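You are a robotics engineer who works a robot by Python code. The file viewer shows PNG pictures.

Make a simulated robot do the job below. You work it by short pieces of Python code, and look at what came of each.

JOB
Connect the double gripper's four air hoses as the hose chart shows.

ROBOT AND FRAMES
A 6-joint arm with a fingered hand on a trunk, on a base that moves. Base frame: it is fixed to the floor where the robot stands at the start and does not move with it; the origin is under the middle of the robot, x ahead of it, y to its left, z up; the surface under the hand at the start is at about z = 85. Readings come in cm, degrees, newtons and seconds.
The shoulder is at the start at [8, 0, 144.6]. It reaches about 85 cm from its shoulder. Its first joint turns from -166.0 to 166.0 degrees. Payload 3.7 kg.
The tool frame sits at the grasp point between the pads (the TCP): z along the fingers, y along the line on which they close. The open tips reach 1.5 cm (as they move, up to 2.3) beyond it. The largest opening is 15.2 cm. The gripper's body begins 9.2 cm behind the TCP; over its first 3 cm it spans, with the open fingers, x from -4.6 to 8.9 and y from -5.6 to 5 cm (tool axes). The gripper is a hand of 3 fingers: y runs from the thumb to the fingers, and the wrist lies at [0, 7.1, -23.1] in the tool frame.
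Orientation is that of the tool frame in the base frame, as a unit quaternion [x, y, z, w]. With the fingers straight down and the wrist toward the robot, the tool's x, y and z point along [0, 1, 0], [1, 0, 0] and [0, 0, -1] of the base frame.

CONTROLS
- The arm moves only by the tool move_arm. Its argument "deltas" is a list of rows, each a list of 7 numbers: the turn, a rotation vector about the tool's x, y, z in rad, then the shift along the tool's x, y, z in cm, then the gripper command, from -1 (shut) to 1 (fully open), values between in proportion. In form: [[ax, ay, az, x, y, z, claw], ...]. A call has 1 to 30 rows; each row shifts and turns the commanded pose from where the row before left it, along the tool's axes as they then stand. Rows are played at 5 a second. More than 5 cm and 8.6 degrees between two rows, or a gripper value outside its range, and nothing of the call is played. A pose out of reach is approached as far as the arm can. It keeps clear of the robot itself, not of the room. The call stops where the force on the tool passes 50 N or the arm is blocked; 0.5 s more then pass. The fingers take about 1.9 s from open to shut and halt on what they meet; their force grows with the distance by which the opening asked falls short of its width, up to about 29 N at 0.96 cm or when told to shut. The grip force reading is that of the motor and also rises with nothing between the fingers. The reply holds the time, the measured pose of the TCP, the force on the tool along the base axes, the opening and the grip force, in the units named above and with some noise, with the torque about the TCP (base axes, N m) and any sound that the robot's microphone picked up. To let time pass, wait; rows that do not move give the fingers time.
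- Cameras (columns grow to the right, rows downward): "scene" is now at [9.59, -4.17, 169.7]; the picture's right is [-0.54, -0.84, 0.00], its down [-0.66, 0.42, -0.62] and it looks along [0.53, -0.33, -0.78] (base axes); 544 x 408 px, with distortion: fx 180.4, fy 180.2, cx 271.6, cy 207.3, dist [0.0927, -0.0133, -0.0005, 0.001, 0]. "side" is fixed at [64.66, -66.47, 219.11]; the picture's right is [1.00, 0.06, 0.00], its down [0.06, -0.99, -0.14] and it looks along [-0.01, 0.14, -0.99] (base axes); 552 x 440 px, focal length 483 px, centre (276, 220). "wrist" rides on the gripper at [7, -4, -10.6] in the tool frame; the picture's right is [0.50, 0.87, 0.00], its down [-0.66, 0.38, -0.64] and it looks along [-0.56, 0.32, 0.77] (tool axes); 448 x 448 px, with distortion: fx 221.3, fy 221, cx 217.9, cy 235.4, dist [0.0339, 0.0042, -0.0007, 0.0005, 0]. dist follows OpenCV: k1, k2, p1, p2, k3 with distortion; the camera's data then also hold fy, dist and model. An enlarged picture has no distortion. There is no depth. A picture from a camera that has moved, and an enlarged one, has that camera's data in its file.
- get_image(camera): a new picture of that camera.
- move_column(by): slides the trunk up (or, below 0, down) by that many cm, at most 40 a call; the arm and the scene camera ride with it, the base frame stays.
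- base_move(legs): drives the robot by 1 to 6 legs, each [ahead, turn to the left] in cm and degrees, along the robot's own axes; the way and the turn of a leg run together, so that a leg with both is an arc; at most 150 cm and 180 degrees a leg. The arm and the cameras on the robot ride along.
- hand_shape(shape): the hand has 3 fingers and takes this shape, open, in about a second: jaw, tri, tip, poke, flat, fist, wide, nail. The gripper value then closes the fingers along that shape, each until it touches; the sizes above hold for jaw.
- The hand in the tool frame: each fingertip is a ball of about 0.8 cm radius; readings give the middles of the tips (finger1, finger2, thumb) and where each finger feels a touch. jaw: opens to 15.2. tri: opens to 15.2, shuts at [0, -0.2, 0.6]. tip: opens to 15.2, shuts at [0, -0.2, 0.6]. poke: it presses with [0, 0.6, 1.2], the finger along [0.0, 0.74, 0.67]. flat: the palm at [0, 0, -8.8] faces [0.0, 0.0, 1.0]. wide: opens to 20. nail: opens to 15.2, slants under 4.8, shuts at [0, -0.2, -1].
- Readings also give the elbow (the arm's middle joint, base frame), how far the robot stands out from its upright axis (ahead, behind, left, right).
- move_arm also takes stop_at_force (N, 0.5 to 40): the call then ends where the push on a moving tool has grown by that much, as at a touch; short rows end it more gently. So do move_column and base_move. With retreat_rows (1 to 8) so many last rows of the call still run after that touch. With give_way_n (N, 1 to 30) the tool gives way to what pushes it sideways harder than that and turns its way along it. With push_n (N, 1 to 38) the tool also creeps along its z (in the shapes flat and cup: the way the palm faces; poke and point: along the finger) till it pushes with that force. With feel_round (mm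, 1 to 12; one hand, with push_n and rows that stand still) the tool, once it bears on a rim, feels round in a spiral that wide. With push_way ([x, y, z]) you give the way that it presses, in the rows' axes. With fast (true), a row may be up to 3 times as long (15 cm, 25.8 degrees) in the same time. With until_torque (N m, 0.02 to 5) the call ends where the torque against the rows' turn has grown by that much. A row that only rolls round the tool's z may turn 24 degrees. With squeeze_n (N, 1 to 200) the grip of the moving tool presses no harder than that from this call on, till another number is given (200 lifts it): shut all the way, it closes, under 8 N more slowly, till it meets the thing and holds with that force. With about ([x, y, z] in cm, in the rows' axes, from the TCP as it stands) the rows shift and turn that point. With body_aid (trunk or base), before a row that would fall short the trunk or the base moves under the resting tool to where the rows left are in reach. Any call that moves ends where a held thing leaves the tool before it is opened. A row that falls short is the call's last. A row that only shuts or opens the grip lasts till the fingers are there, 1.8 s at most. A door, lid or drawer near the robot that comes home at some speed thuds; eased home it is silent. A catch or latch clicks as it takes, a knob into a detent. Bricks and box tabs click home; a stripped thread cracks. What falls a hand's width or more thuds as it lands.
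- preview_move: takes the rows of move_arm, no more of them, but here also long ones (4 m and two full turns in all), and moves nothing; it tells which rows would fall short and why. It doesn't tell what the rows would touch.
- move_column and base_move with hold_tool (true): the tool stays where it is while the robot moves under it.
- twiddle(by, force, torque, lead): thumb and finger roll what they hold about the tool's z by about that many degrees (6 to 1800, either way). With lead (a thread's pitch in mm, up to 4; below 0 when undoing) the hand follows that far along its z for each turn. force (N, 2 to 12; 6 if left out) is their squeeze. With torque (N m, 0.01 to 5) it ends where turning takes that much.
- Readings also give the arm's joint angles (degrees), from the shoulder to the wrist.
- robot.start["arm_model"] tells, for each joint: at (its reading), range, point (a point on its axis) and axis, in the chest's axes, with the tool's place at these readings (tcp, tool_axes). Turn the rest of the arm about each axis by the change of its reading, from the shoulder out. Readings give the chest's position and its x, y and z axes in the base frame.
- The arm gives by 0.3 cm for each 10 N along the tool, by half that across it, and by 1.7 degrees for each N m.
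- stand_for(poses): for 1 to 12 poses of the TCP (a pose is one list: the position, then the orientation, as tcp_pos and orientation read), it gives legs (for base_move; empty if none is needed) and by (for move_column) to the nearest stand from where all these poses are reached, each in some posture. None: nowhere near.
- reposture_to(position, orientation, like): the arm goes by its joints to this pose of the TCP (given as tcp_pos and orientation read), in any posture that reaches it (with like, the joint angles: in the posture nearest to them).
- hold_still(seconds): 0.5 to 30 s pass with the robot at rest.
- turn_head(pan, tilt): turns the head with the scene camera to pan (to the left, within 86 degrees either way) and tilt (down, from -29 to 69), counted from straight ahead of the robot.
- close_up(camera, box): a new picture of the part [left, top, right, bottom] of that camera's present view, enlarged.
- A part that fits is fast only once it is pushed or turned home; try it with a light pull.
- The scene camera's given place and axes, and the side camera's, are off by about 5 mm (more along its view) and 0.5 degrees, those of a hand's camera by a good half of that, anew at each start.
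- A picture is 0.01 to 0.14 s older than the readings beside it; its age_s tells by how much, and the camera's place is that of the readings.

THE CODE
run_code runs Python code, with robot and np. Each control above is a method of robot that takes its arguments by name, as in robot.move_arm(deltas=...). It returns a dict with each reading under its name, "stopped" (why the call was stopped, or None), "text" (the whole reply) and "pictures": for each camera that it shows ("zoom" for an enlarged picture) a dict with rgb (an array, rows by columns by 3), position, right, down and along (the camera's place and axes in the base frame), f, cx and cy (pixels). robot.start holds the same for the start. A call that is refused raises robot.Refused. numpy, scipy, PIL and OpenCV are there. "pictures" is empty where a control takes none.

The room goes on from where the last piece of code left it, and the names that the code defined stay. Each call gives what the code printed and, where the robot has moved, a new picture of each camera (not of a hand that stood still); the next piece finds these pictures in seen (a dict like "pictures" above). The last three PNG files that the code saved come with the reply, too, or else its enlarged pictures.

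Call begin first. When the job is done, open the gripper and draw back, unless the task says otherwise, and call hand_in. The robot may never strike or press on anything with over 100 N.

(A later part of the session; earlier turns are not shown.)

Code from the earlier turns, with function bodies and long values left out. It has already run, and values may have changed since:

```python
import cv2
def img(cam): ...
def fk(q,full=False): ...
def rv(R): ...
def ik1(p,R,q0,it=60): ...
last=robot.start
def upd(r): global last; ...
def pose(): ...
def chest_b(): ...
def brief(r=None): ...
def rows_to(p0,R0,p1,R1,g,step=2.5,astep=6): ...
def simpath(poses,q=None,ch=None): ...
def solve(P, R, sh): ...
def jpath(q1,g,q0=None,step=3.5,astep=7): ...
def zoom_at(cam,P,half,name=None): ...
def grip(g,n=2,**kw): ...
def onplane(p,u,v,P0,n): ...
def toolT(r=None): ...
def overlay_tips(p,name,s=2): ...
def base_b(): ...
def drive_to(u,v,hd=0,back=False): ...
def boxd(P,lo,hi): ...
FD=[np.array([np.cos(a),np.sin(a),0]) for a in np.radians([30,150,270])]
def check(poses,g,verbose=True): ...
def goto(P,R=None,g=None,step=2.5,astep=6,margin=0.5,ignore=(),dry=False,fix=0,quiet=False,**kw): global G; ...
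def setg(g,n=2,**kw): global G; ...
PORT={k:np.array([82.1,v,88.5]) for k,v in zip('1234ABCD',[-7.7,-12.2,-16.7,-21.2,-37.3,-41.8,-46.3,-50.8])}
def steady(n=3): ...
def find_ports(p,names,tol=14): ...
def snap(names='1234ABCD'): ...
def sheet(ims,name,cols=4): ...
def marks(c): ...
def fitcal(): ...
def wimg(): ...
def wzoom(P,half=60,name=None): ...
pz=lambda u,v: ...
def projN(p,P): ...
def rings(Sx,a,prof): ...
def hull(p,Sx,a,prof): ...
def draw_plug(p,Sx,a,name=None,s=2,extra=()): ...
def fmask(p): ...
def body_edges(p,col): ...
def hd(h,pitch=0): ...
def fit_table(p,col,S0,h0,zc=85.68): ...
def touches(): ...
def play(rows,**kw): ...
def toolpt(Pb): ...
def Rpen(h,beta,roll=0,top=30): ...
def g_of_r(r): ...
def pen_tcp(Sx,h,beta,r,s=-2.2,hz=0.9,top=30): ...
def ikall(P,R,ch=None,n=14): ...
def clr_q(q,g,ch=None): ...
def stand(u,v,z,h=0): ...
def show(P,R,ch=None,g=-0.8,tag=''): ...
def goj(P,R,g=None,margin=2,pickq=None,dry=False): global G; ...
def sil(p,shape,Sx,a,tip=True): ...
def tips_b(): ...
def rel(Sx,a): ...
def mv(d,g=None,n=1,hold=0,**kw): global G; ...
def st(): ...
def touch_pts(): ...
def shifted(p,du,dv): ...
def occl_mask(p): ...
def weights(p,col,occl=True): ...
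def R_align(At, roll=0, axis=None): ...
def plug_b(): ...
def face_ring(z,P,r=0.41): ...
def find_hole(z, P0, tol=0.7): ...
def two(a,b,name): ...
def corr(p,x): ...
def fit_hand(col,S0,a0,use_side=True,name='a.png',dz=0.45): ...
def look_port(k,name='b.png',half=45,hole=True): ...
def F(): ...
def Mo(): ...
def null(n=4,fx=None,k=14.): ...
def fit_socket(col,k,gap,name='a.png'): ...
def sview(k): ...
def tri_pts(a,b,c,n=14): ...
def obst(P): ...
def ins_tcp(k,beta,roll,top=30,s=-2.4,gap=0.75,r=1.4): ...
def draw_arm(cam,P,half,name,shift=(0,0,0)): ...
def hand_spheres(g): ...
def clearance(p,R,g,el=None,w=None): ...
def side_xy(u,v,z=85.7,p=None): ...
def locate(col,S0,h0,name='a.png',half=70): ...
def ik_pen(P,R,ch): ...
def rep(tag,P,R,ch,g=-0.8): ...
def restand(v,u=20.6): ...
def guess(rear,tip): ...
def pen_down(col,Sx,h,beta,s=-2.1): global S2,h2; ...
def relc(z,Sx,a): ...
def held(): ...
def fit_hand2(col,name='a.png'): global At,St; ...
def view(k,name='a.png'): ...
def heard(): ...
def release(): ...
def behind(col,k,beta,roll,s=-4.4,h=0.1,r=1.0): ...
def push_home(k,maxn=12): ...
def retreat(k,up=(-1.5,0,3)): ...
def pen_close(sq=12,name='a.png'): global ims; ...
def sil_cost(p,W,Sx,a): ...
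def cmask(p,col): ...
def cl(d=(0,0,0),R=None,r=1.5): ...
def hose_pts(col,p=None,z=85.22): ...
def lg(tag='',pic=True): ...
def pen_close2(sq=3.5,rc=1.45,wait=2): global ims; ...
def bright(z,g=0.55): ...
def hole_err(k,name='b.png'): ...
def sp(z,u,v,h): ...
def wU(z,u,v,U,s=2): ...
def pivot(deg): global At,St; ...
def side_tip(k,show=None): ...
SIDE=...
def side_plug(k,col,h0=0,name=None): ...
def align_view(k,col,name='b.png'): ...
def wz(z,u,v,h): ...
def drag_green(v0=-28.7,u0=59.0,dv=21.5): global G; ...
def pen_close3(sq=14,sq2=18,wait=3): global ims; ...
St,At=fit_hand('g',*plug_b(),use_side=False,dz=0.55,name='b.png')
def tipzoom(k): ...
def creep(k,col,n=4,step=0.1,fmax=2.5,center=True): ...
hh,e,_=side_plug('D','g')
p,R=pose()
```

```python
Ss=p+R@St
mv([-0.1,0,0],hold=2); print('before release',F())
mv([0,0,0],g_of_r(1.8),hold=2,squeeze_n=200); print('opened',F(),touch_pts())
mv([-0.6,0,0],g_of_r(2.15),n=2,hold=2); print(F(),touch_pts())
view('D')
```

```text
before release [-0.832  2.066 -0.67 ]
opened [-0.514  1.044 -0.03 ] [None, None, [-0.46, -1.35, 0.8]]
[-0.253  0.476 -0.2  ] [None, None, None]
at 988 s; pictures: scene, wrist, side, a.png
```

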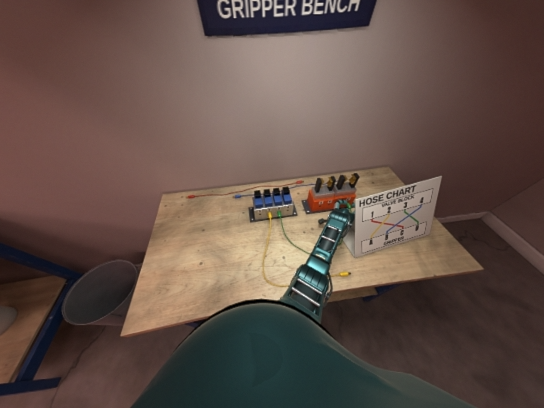

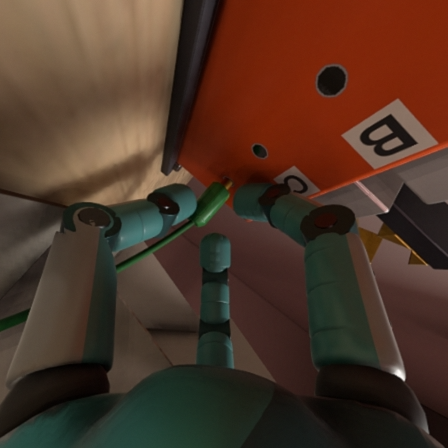

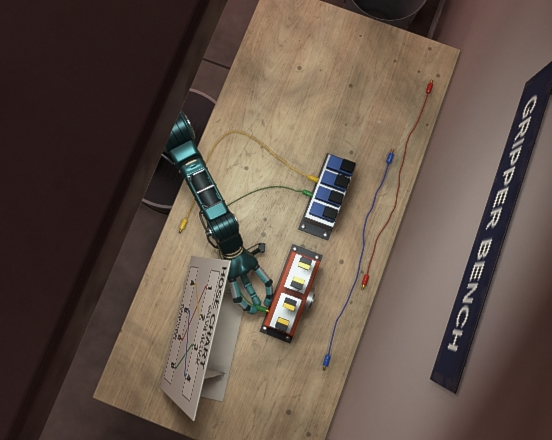

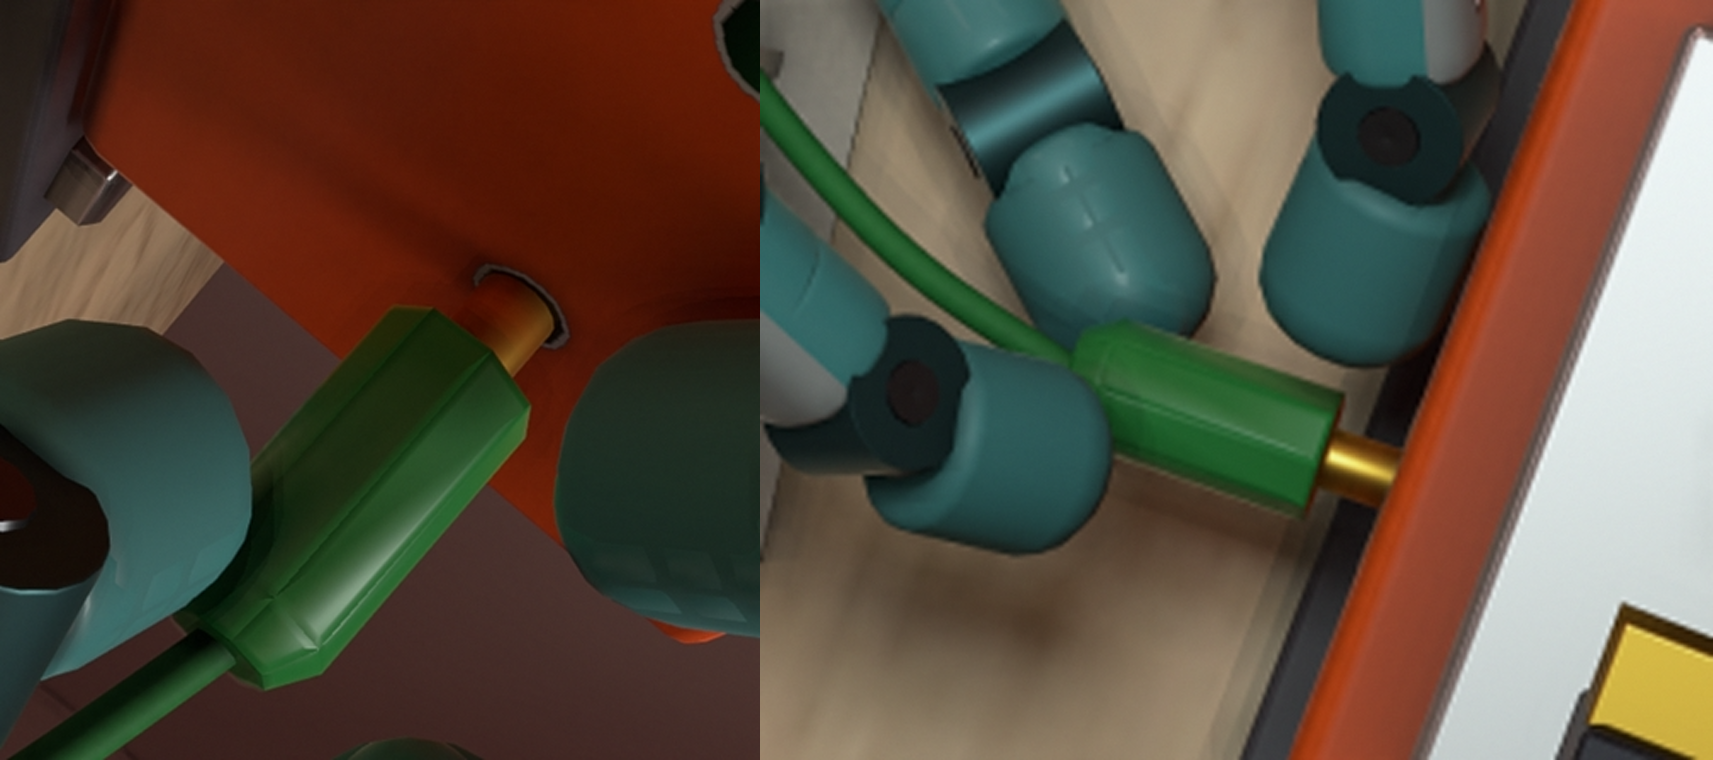

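```python
mv([-0.7,0,-0.1],n=2,hold=2); print(F(),touch_pts()); steady(1)
Ss,As=fit_socket('g','D',0.85,'b.png')
def behind_tgt(Ss,be,ro,s=-4.4,h=0.1,r=1.0):
    R2=Rpen(0,be,ro); t=R2@FD[0]; m=np.array([0,np.sin(np.radians(ro)),np.cos(np.radians(ro))])
    return Ss+[s,0,0]+h*m-0.6*R2[:,2]+r/2*t,R2
tgt,R2=behind_tgt(Ss,56,60); print(tgt-pose()[0])
goto(tgt,R2,step=0.3,astep=2.5,ignore=('table',),margin=0.3,stop_at_force=4); steady(1)
Ss,As=fit_socket('g','D',0.85,'a.png')
```

```text
[ 0.053  0.132 -0.04 ] [None, None, None]
socket: S [ 80.5   -49.963  90.122] heading -0.3 pitch 4.8 tips rel [[-0.98, 2.24, 1.38], [-3.45, -0.69, 2.08], [-3.43, 1.16, -1.37]]
[-1.327 -0.645 -0.29 ]
  check: ikerr 0.00 qend [ 39.  34.   0.  62. -14. -73.   7.] {'table': (1.4, 10), 'grip': (1.6, 1), 'chart': (1.7, 13), 'rib': (1.0, 6)}
t 990.7 tcp [ 75.99  -49.272  90.48 ] psi -136.8 z [ 0.559 -0.715 -0.42 ] F [ 0.013  0.632 -1.2  ] open 2.67 grip 0.2 q [39.6, 34.2, 0.0, 61.9, -13.8, -72.8, 6.5]  
   > joints allow a turn about the tool's z of: [160.0, -170.0]
socket: S [ 80.5   -49.806  90.15 ] heading -0.3 pitch 1.5 tips rel [[-2.32, 1.23, 0.81], [-5.05, -1.41, 1.67], [-5.03, 0.49, -1.64]]
at 991 s; pictures: scene, wrist, side, b.png, a.png
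```

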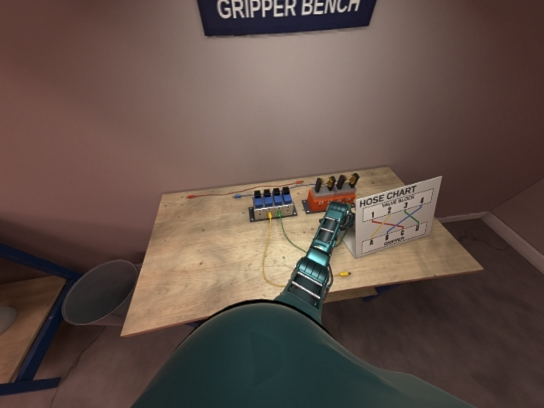

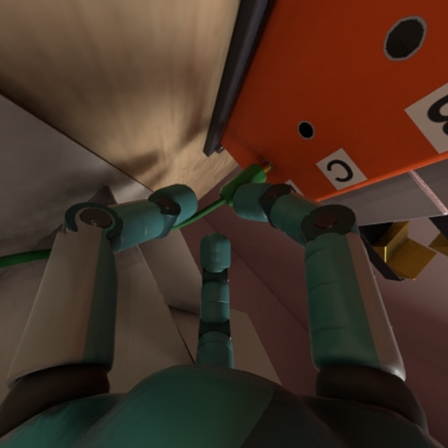

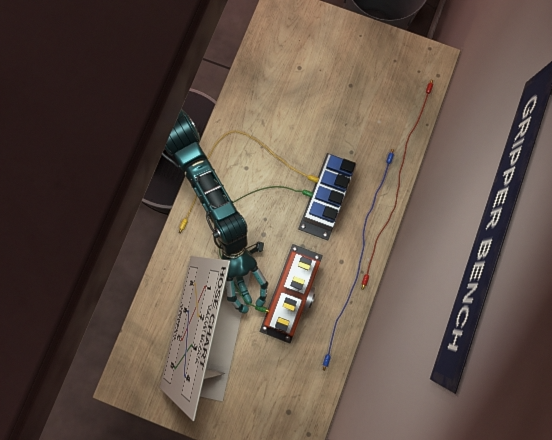

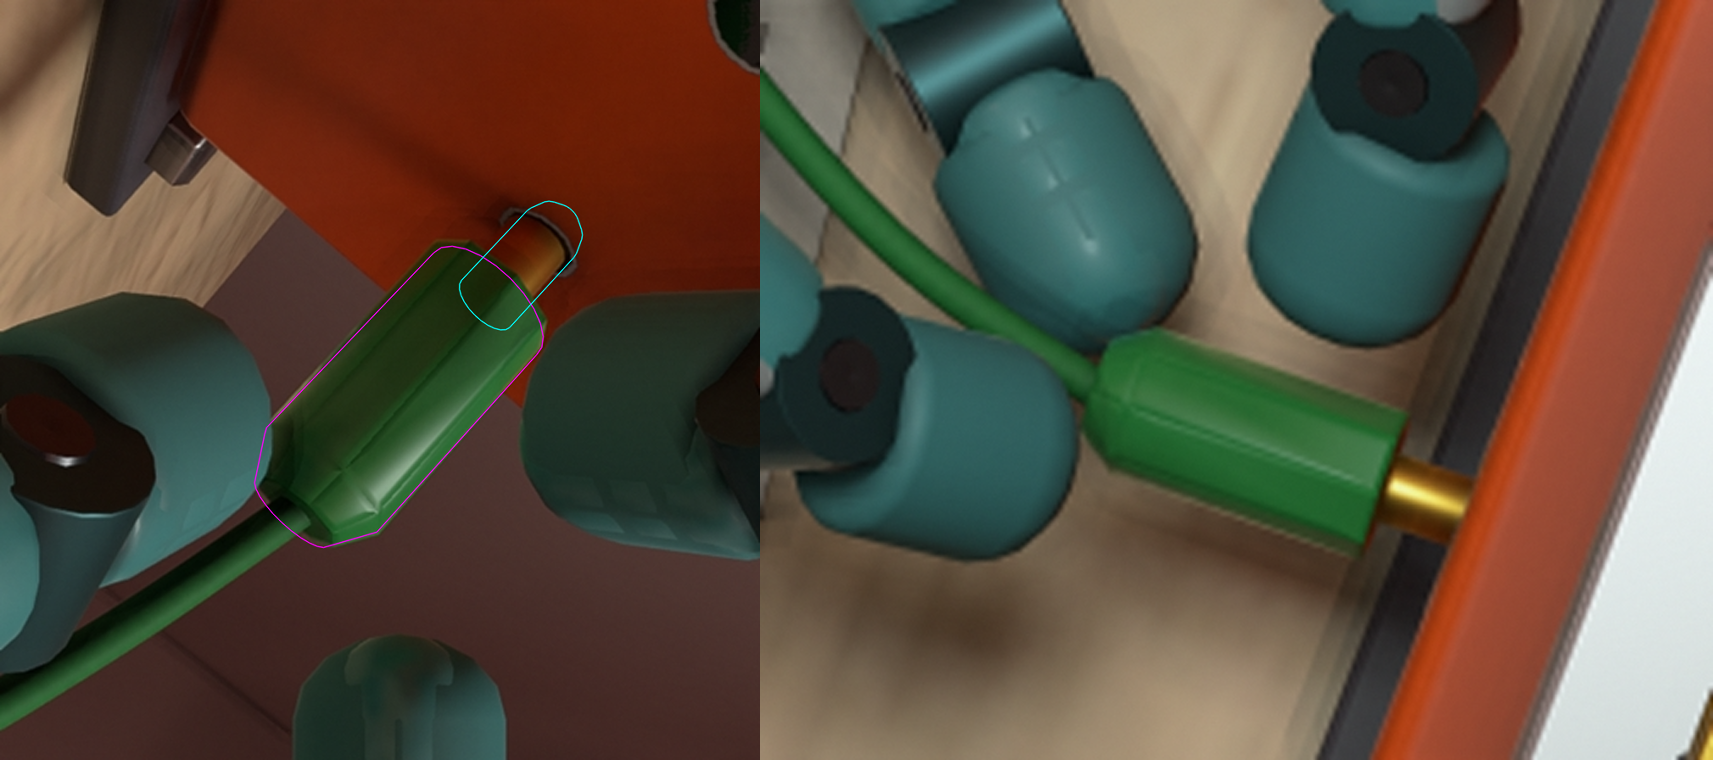

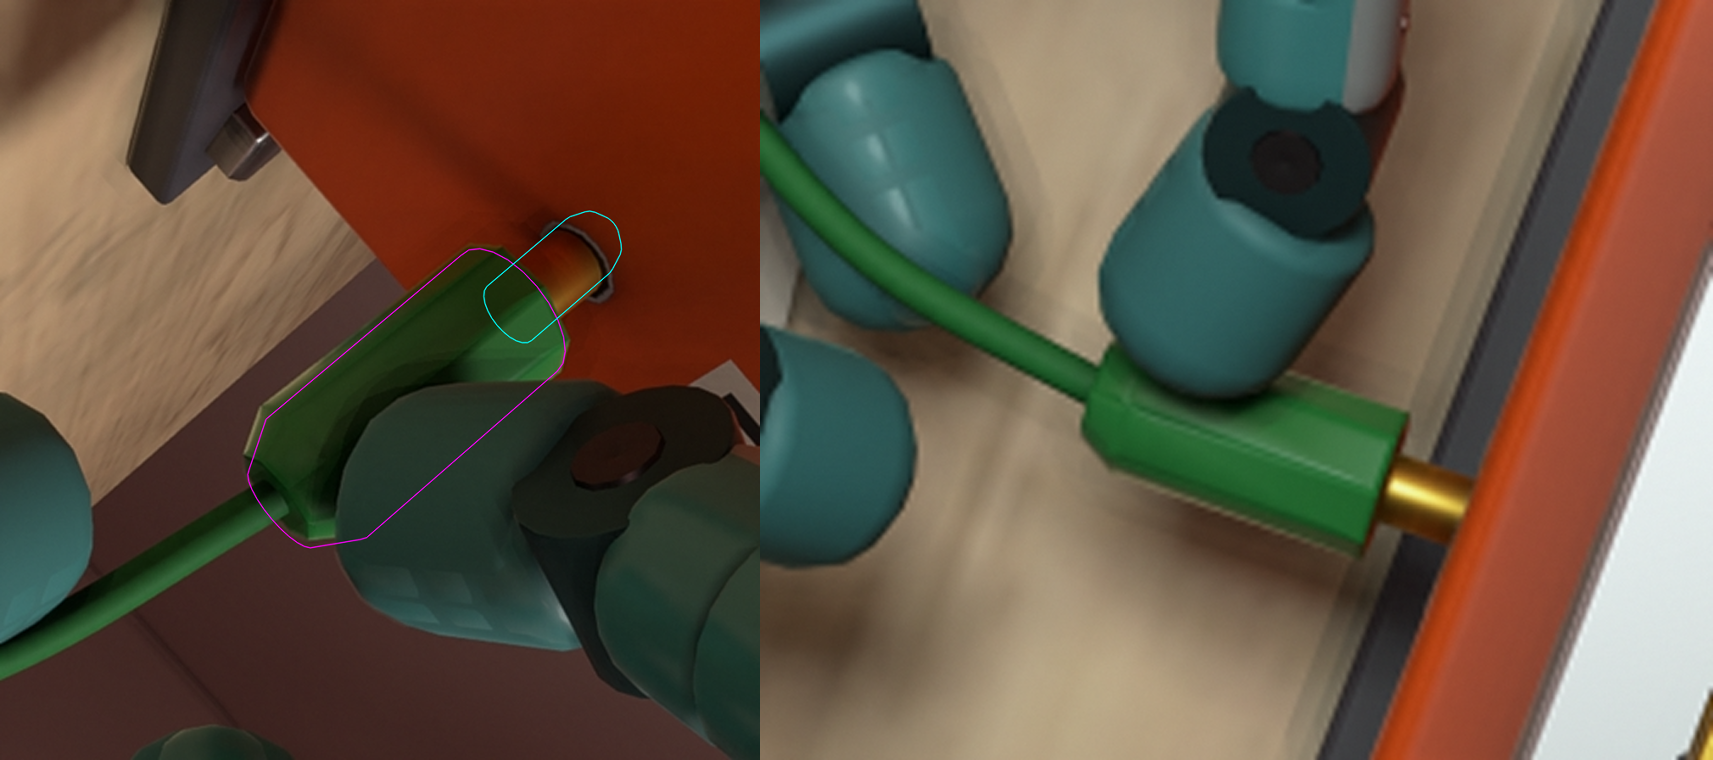

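```python
p,R=pose(); Ss=np.array([80.5,-49.85,90.14])
for be in (44,47,50):
  for ro in (61,64,67):
    tgt,R2=behind_tgt(Ss,be,ro,s=-4.5,h=0.35,r=1.1); print(be,ro,end=' '); cl(tgt-p,R2,1.6); print('      end',end=' '); cl(tgt-p+[1.7,0,0],R2,1.0)
```

```text
44 61 clear [-0.   0.4  0.2] 0.0 {'table': (1.8, 10), 'grip': (3.4, 1), 'chart': (-0.1, 13), 'rib': (0.6, 6)}
      end clear [1.7 0.4 0.2] 0.0 {'table': (2.0, 10), 'grip': (2.0, 1), 'chart': (0.4, 13), 'rib': (1.5, 7)}
44 64 clear [-0.   0.5  0.2] 0.0 {'table': (1.6, 10), 'grip': (3.4, 1), 'chart': (0.5, 13), 'rib': (0.5, 6)}
      end clear [1.7 0.5 0.2] 0.0 {'table': (1.7, 15), 'grip': (2.0, 1), 'chart': (1.0, 13), 'rib': (1.5, 10)}
44 67 clear [-0.   0.5  0.1] 0.0 {'table': (1.0, 15), 'grip': (3.4, 1), 'chart': (1.0, 13), 'rib': (0.4, 6)}
      end clear [1.7 0.5 0.1] 0.0 {'table': (1.0, 15), 'grip': (2.0, 1), 'chart': (1.5, 13), 'rib': (1.4, 10)}
47 61 clear [0.  0.4 0.2] 0.0 {'table': (1.9, 10), 'grip': (3.2, 1), 'chart': (0.5, 13), 'rib': (0.6, 6)}
      end clear [1.7 0.4 0.2] 0.01 {'table': (2.2, 10), 'grip': (1.8, 1), 'chart': (1.1, 13), 'rib': (1.9, 10)}
47 64 clear [0.  0.5 0.2] 0.0 {'table': (1.7, 10), 'grip': (3.2, 1), 'chart': (1.1, 13), 'rib': (0.5, 6)}
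      end clear [1.7 0.5 0.2] 0.0 {'table': (1.8, 15), 'grip': (1.8, 1), 'chart': (1.7, 13), 'rib': (1.8, 10)}
47 67 clear [0.  0.5 0.1] 0.0 {'table': (1.1, 15), 'grip': (3.2, 1), 'chart': (1.6, 13), 'rib': (0.4, 6)}
      end clear [1.7 0.5 0.1] 0.0 {'table': (1.1, 15), 'grip': (1.8, 1), 'chart': (2.2, 13), 'rib': (1.7, 10)}
50 61 clear [0.1 0.4 0.2] 0.0 {'table': (2.0, 10), 'grip': (3.0, 1), 'chart': (1.1, 13), 'rib': (0.7, 6)}
      end clear [1.8 0.4 0.2] 0.0 {'table': (2.3, 10), 'grip': (1.6, 1), 'chart': (1.7, 13), 'rib': (2.2, 10)}
50 64 clear [0.1 0.5 0.2] 0.01 {'table': (1.8, 10), 'grip': (3.0, 1), 'chart': (1.7, 13), 'rib': (0.6, 6)}
      end clear [1.8 0.5 0.2] 0.0 {'table': (1.9, 15), 'grip': (1.6, 1), 'chart': (2.3, 13), 'rib': (2.0, 10)}
50 67 clear [0.1 0.5 0.1] 0.01 {'table': (1.2, 15), 'grip': (3.0, 1), 'chart': (2.1, 12), 'rib': (0.5, 6)}
      end clear [1.8 0.5 0.1] 0.01 {'table': (1.1, 15), 'grip': (1.6, 1), 'chart': (2.9, 13), 'rib': (1.9, 10)}
at 991 s; pictures: none, as the robot has not moved
```

```python
tgt,R2=behind_tgt(Ss,47,64,s=-4.35,h=0.35,r=1.1)
goto(tgt,R2,step=0.2,astep=2.5,ignore=('table',),margin=0.3,stop_at_force=4,quiet=True)
ims=[];ims2=[]
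for r in (1.8,1.5,1.25):
    mv([0,0,0],g_of_r(r),hold=3,squeeze_n=8); print(r,F(),touch_pts(),last['grip_force']); ims.append(bright(wzoom(Ss-[2.6,0,0],55))['rgb']); ims2.append(cv2.resize(zoom_at('side',Ss-[2,0.5,0],12)['rgb'][:,56:496],(448,448)))
    if np.linalg.norm(F())>4: break
sheet(ims+ims2,'b.png',len(ims)); steady(1); fit_socket('g','D',0.85,'a.png')
```

```text
1.8 [ 0.192 -0.045  0.03 ] [None, None, None] 0.1
1.5 [-0.208  0.029 -0.02 ] [[1.03, 0.29, 1.3], None, None] 0.0
1.25 [-1.44   0.253 -0.24 ] [[0.94, 0.38, 1.4], None, None] 0.2
socket: S [ 80.5   -49.953  90.386] heading -0.2 pitch -6.0 tips rel [[-3.36, 1.48, 0.11], [-4.77, -0.16, 0.6], [-4.45, 0.82, -1.46]]
at 998 s; pictures: scene, wrist, side, b.png, a.png
```

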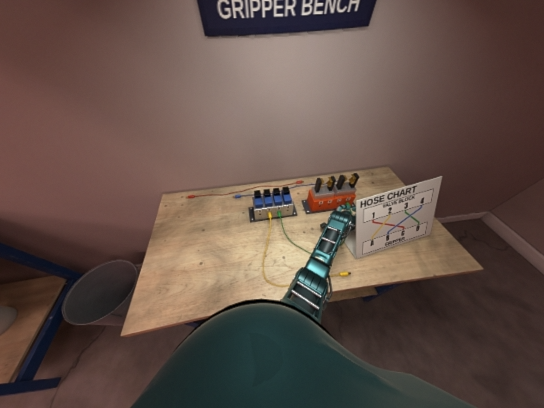

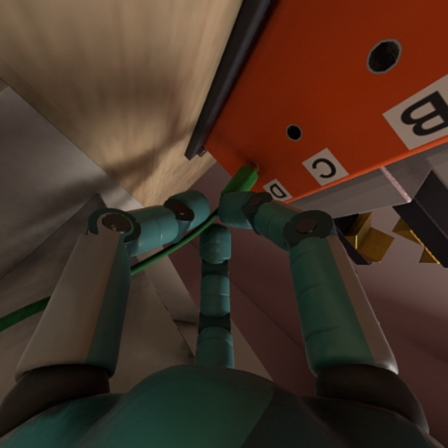

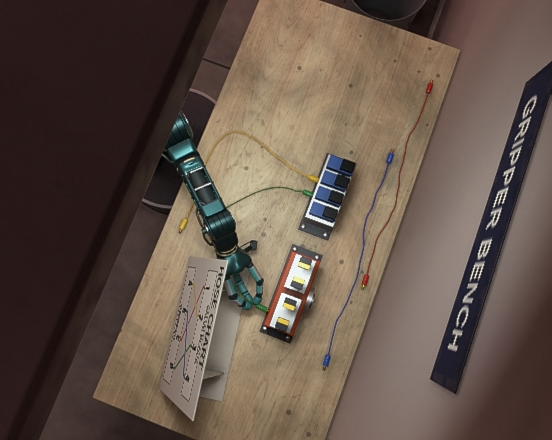

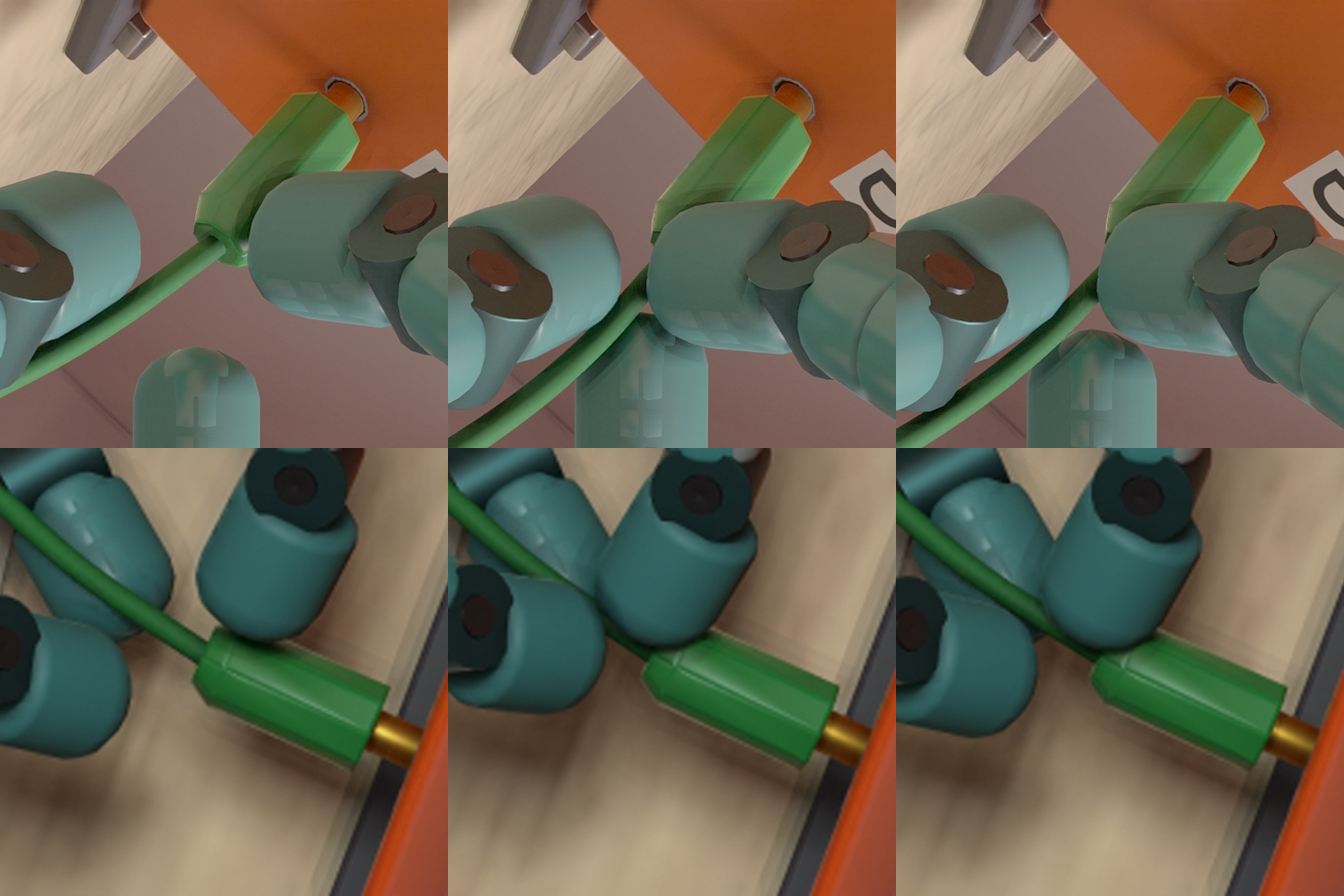

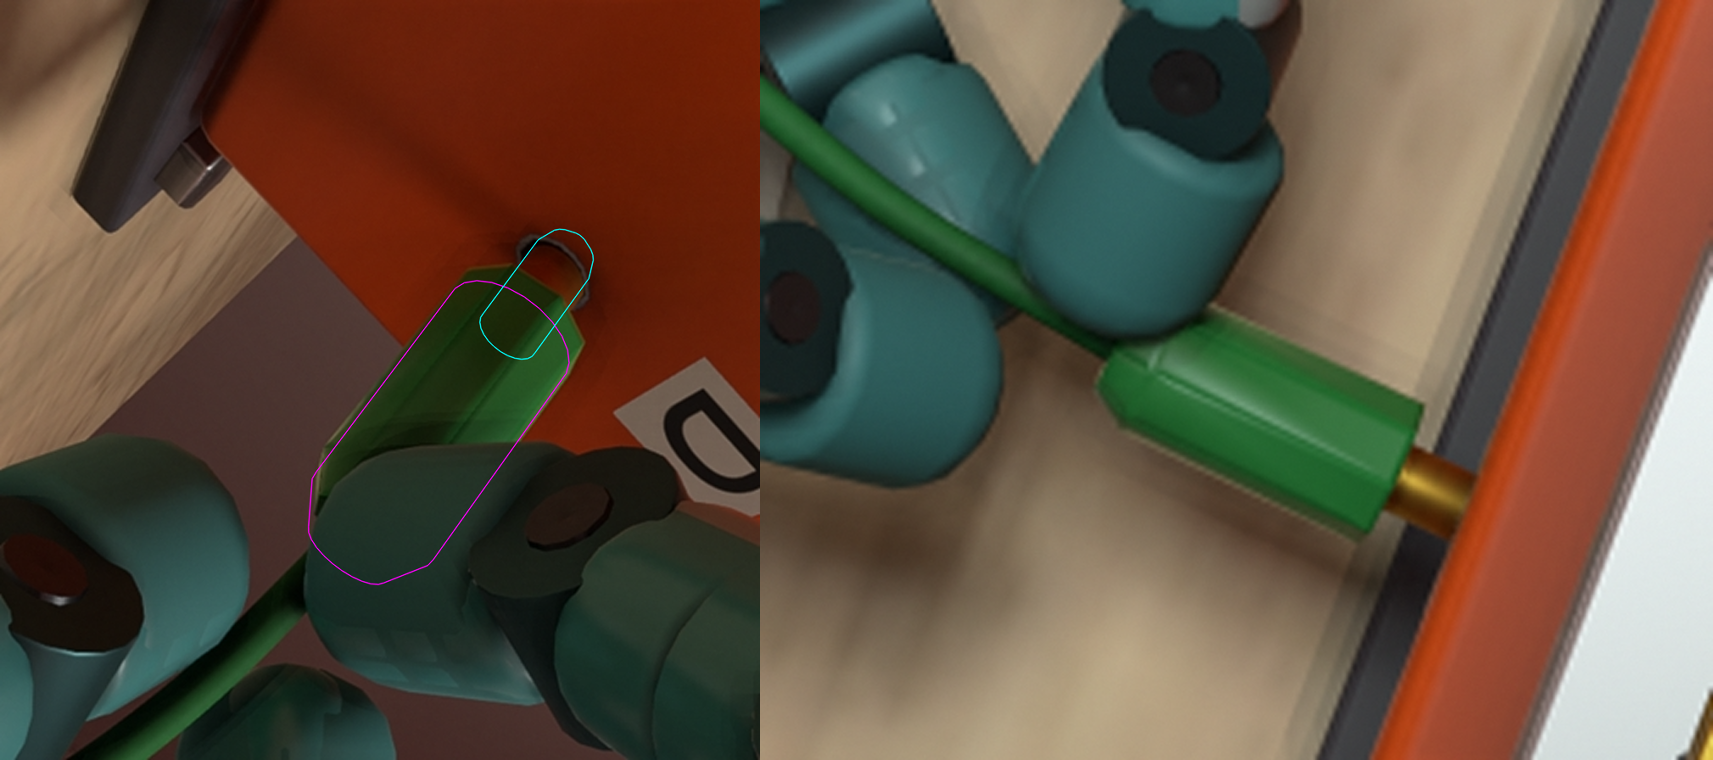

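```python
def shot(k):
    return bright(wzoom(PORT[k]-[3.2,0,0],55))['rgb'],cv2.resize(zoom_at('side',PORT[k]-[2.5,0.5,0],12)['rgb'][:,56:496],(448,448))
def show_shots(sh,name='a.png'):
    sh=sh[-4:]; sheet([s[0] for s in sh]+[s[1] for s in sh],name,len(sh))
sh=[]
mv([-0.2,-0.15,0],n=1,hold=1); mv([0,0,0],g_of_r(1.0),hold=3,squeeze_n=10); print(F(),touch_pts(),last['grip_force'],last['fingertips']); sh.append(shot('D'))
for i in range(3):
    f=F(); mv([0.25,f[1]/25,f[2]/25],n=2,hold=3); print(F(),pose()[0],last['grip_force'],touch_pts(),heard()); sh.append(shot('D'))
    if np.linalg.norm(F())>9: break
show_shots(sh)
```

```text
[-1.509  0.64   0.39 ] [None, None, None] 3.3 [[0.83, 0.57, 0.55], [-0.71, 0.34, 0.48], [0.01, -1.02, 0.51]]
[-2.26   0.563 -0.06 ] [ 76.245 -48.982  90.65 ] 3.1 [None, None, None] []
[-3.227  0.776 -0.01 ] [ 76.599 -48.841  90.69 ] 4.3 [[0.55, 0.27, 1.33], None, None] []
[-3.997  1.164  0.57 ] [ 76.448 -48.794  90.64 ] 0.6 [[0.56, 0.25, 1.53], None, None] []
at 1004 s; pictures: scene, wrist, side, a.png
```

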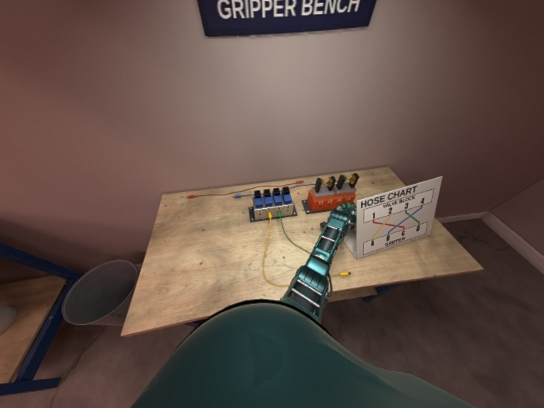

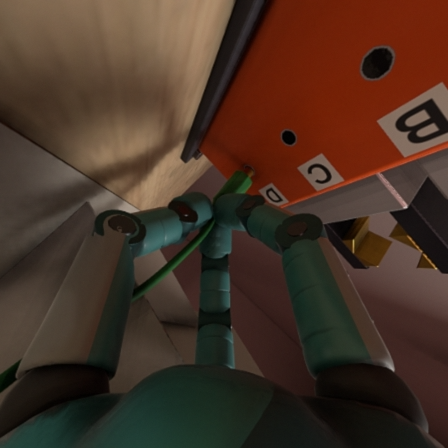

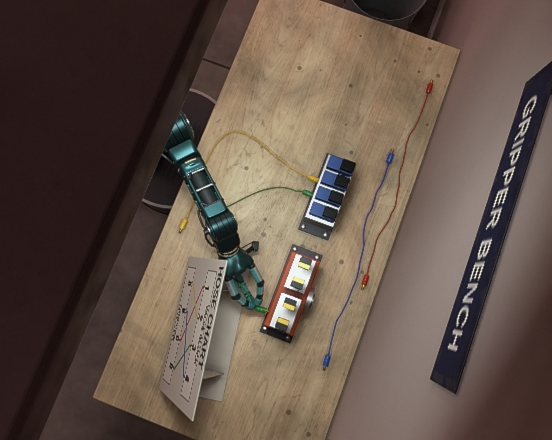

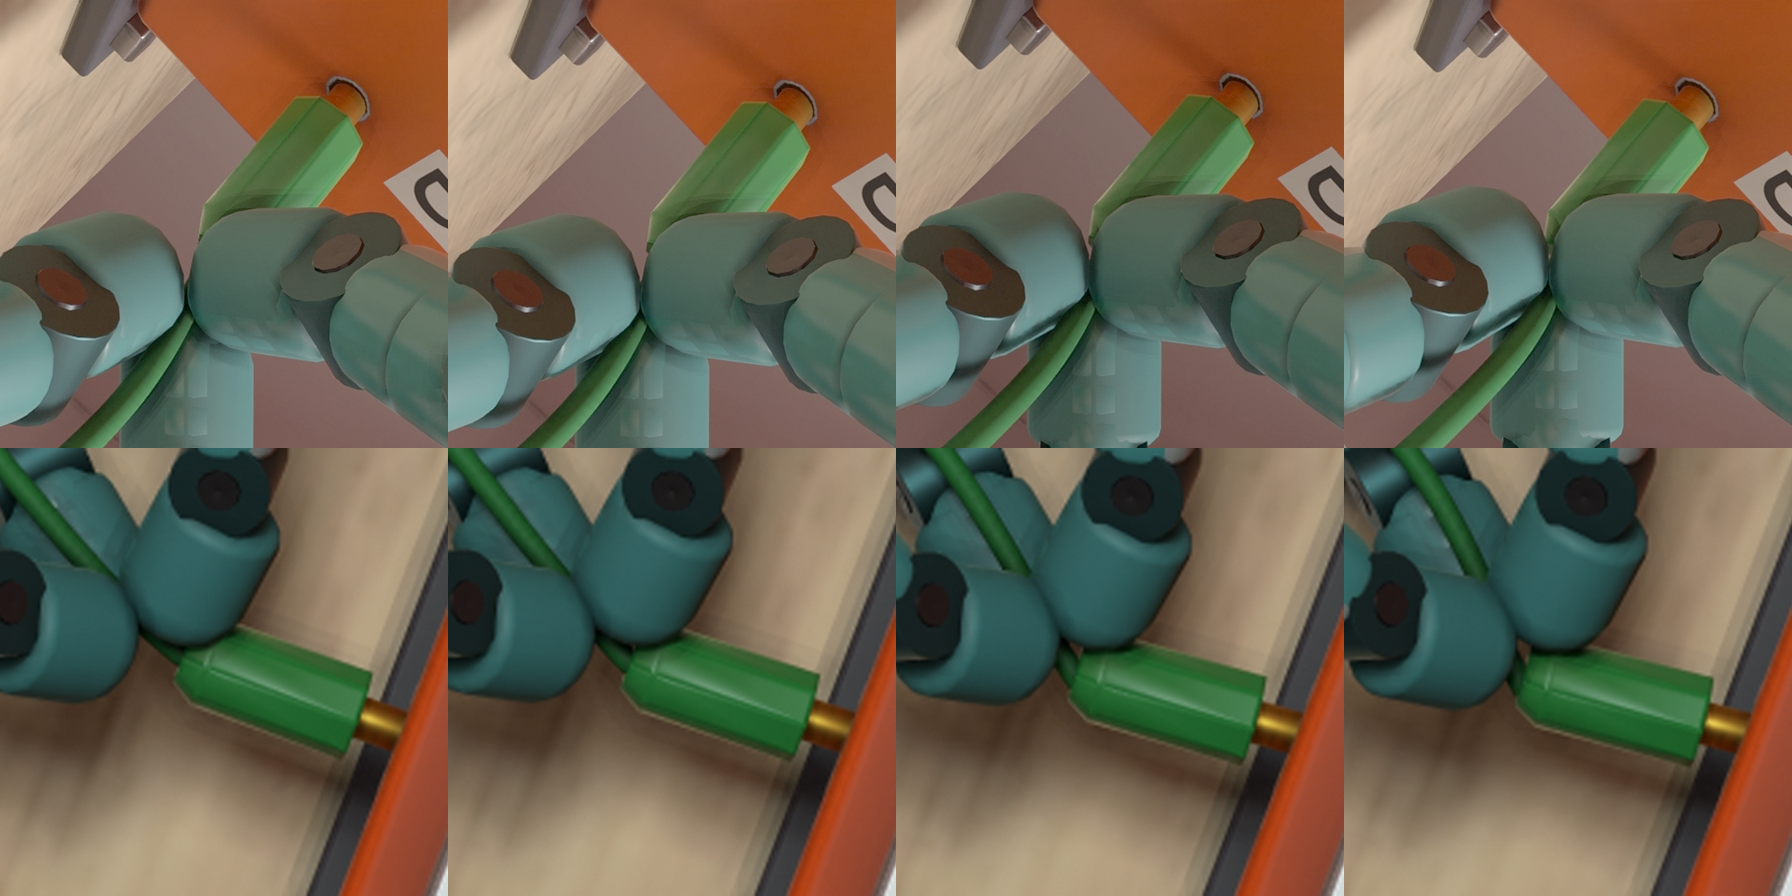

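```python
sh=[]
mv([-0.2,0.05,0],g_of_r(1.3),n=1,hold=2); print(F(),touch_pts()); sh.append(shot('D'))
mv([0,0.1,0],g_of_r(1.8),n=1,hold=3); print(F(),touch_pts()); sh.append(shot('D'))
show_shots(sh,'b.png'); steady(1); fit_socket('g','D',0.85,'a.png'); side_plug('D','g'); print(last['fingertips'])
```

```text
[-0.593  0.088  0.03 ] [None, None, None]
[ 0.043  0.265 -0.21 ] [None, None, None]
socket: S [ 80.5   -49.636  90.303] heading -0.6 pitch -1.6 tips rel [[-2.3, 1.47, 0.78], [-4.19, -0.77, 1.35], [-4.15, 0.51, -1.49]]
   side fit: heading 0.4 gap -0.65 dV tip 0.02 dV pinch 0.05
[[1.49, 0.9, 0.55], [-1.49, 0.94, 0.53], [0.0, -1.8, 0.58]]
at 1007 s; pictures: scene, wrist, side, b.png, a.png
```

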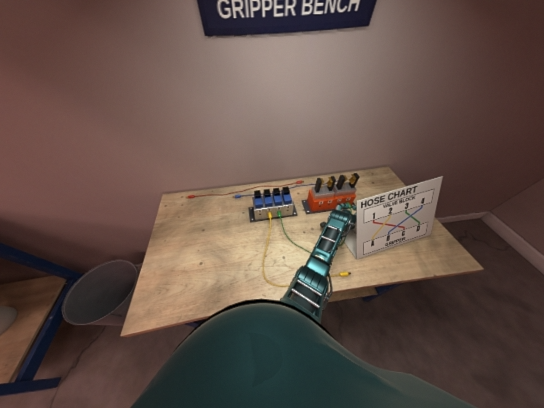

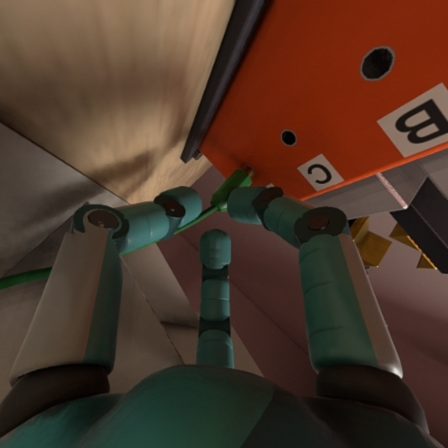

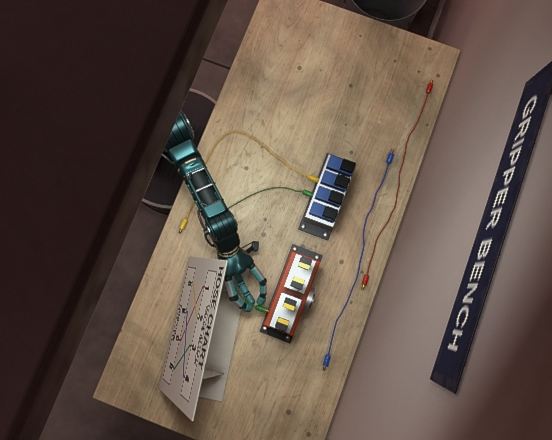

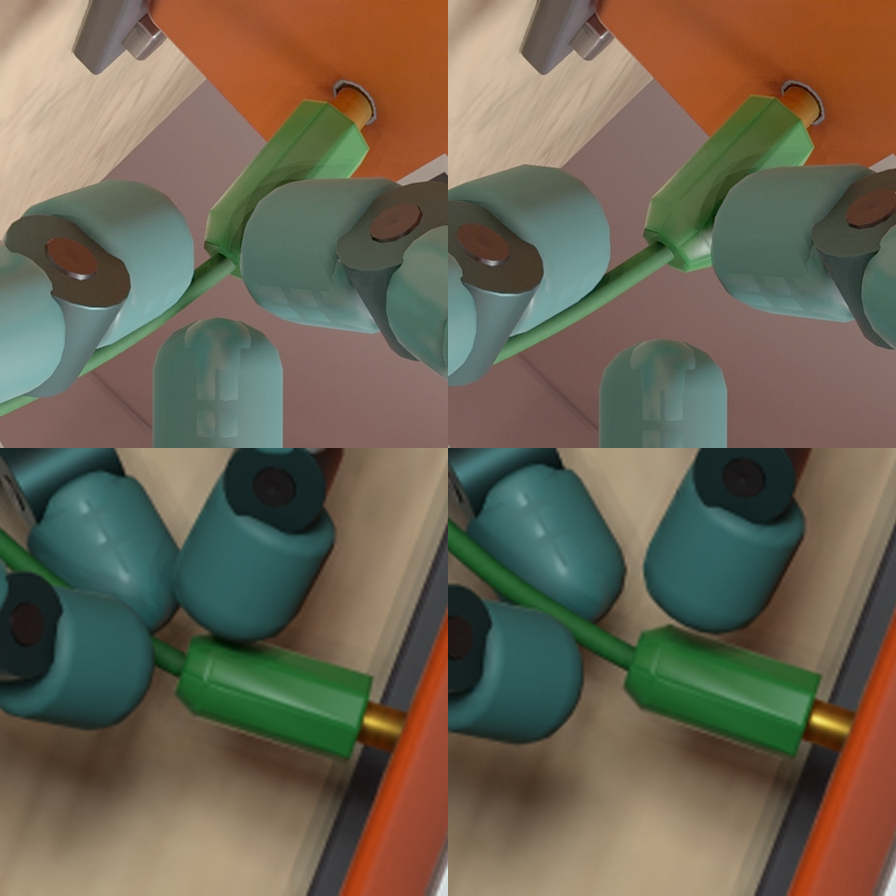

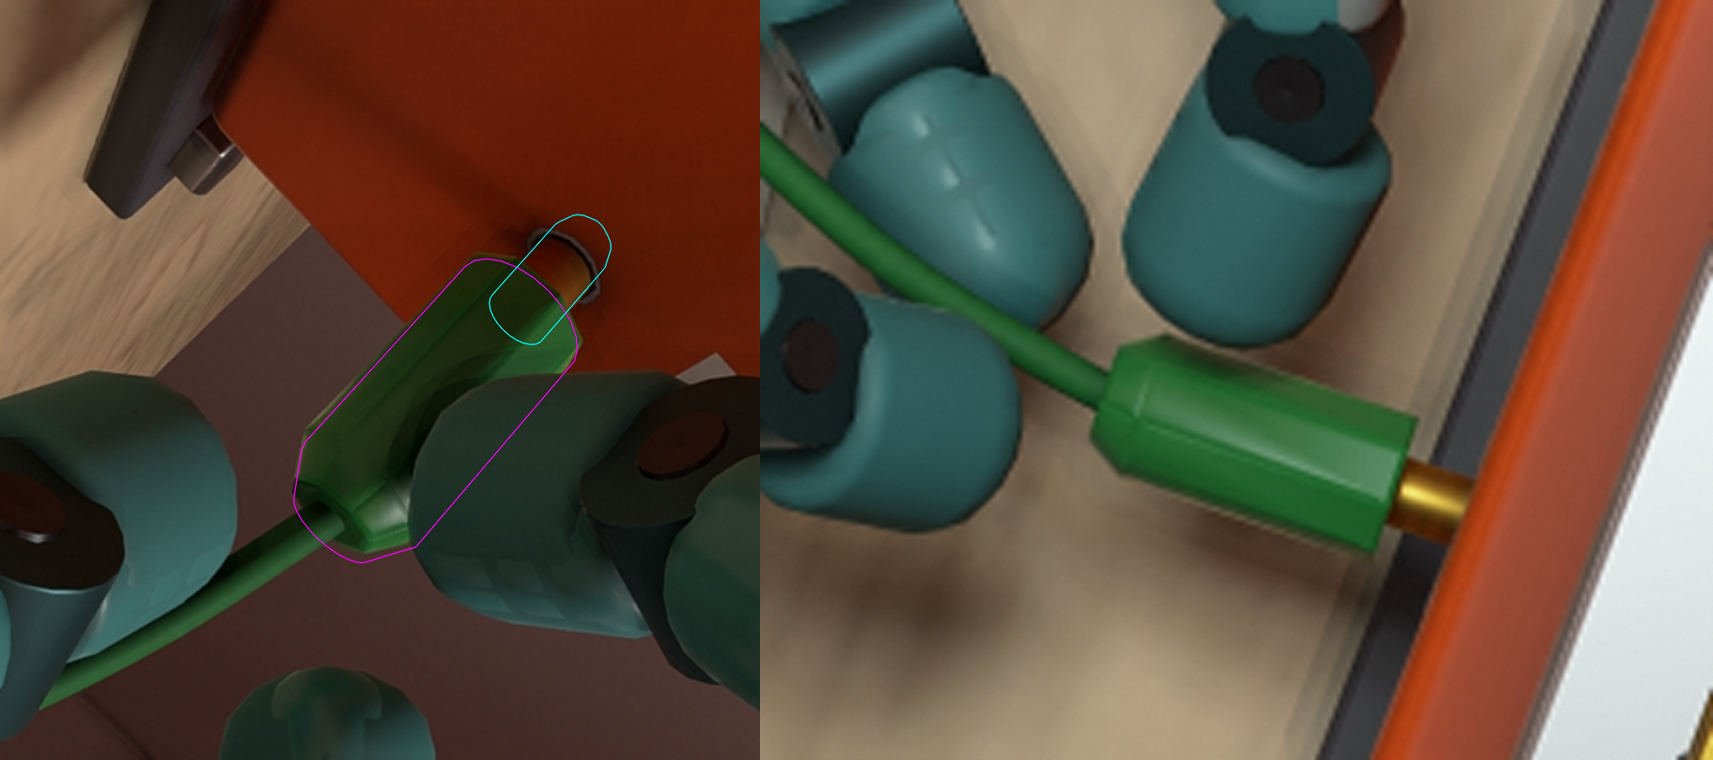

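```python
sh=[]; m=np.array([0,np.sin(np.radians(64)),np.cos(np.radians(64))])
mv([0,0,0],g_of_r(2.0),hold=2); cl(np.array([1.0,0,0])-0.2*m,r=2.0); cl(np.array([2.2,0,0])-0.2*m,r=1.5)
mv(np.array([1.05,0,0.05])-0.2*m,n=4,hold=2,stop_at_force=3); print(F(),touch_pts()); sh.append(shot('D'))
mv([0,0,0],g_of_r(1.55),hold=4,squeeze_n=6); print(F(),touch_pts(),last['grip_force'],last['fingertips']); sh.append(shot('D'))
show_shots(sh); side_plug('D','g');
```

```text
clear [ 1.  -0.2 -0.1] 0.0 {'table': (1.5, 10), 'grip': (1.3, 1), 'chart': (1.5, 13), 'rib': (1.5, 10)}
clear [ 2.2 -0.2 -0.1] 0.0 {'table': (1.7, 10), 'grip': (0.3, 1), 'chart': (2.1, 16), 'rib': (2.2, 10)}
[ 0.232  0.062 -0.38 ] [None, None, None]
[ 0.1    0.283 -0.09 ] [None, None, None] 0.0 [[1.42, 0.82, 0.58], [-1.3, 0.83, 0.67], [0.04, -1.55, 0.67]]
   side fit: heading 0.8 gap -0.07 dV tip 0.01 dV pinch 0.06
at 1012 s; pictures: scene, wrist, side, a.png
```

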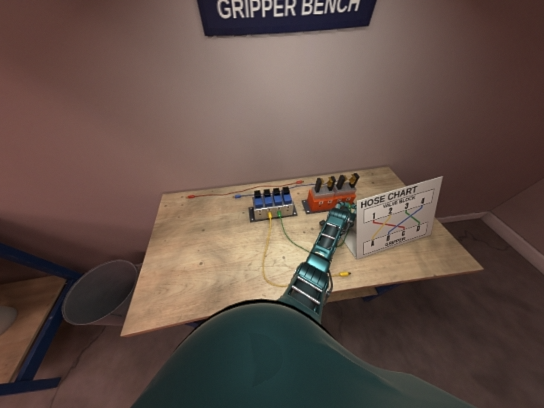

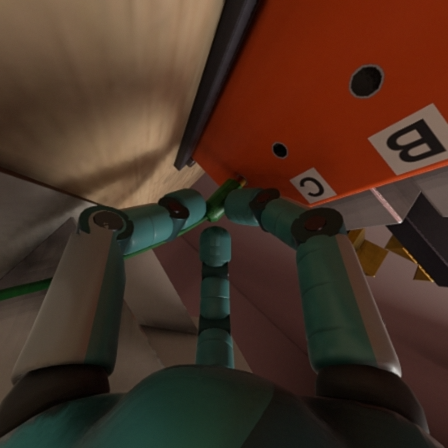

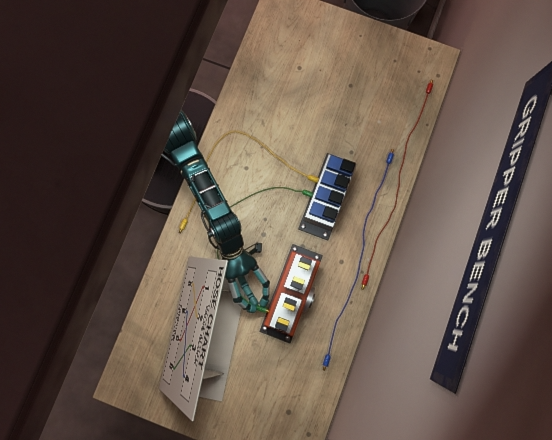

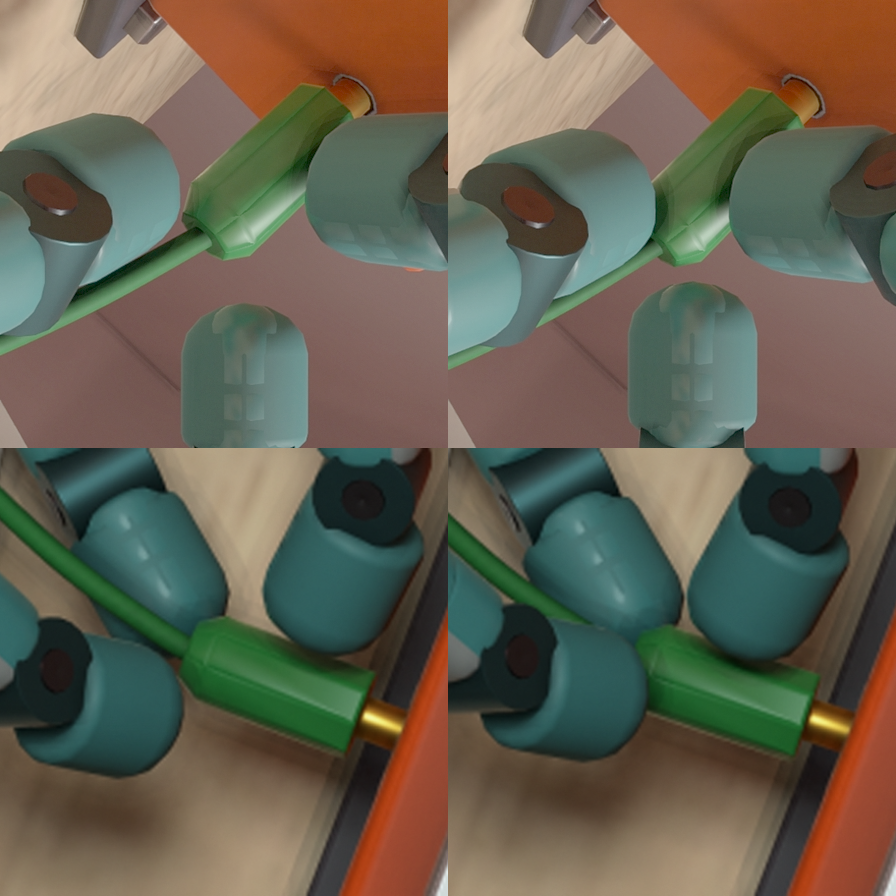

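```python
sh=[]
mv(0.1*m+[0,0,-0.08],g_of_r(1.33),hold=4,squeeze_n=6); print(F(),touch_pts(),last['grip_force'],last['fingertips']); sh.append(shot('D')); side_plug('D','g')
for i in range(3):
    f=F(); mv([0.2,f[1]/25,f[2]/25],n=2,hold=3); print(F(),pose()[0],last['grip_force'],touch_pts(),heard()); sh.append(shot('D')); hh,e,_=side_plug('D','g')
    if np.linalg.norm(F())>9 or abs(hh)>7: break
show_shots(sh)
```

```text
[-0.658  0.329  0.01 ] [None, [-0.49, 0.2, 1.02], [-0.13, -0.6, 1.06]] 2.9 [[0.92, 0.52, 0.33], [-0.78, 0.45, 0.39], [0.0, -1.19, 0.5]]
   side fit: heading 0.7 gap -0.10 dV tip 0.01 dV pinch 0.06
[-2.707  0.655  0.13 ] [ 77.732 -48.677  90.56 ] 0.6 [None, [-0.57, 0.08, 1.08], [-0.21, -0.88, 1.06]] []
   side fit: heading 1.9 gap -0.10 dV tip 0.02 dV pinch 0.14
[-3.515  1.23   0.43 ] [ 77.792 -48.668  90.57 ] 0.5 [None, [-0.72, 0.21, 1.11], [-0.19, -0.88, 1.1]] []
   side fit: heading 2.2 gap -0.10 dV tip 0.02 dV pinch 0.16
[-4.89   1.106 -0.15 ] [ 77.932 -48.646  90.58 ] 0.7 [None, [-0.62, 0.21, 1.06], [-0.17, -0.84, 1.14]] []
   side fit: heading 2.5 gap -0.09 dV tip 0.02 dV pinch 0.18
at 1017 s; pictures: scene, wrist, side, a.png
```

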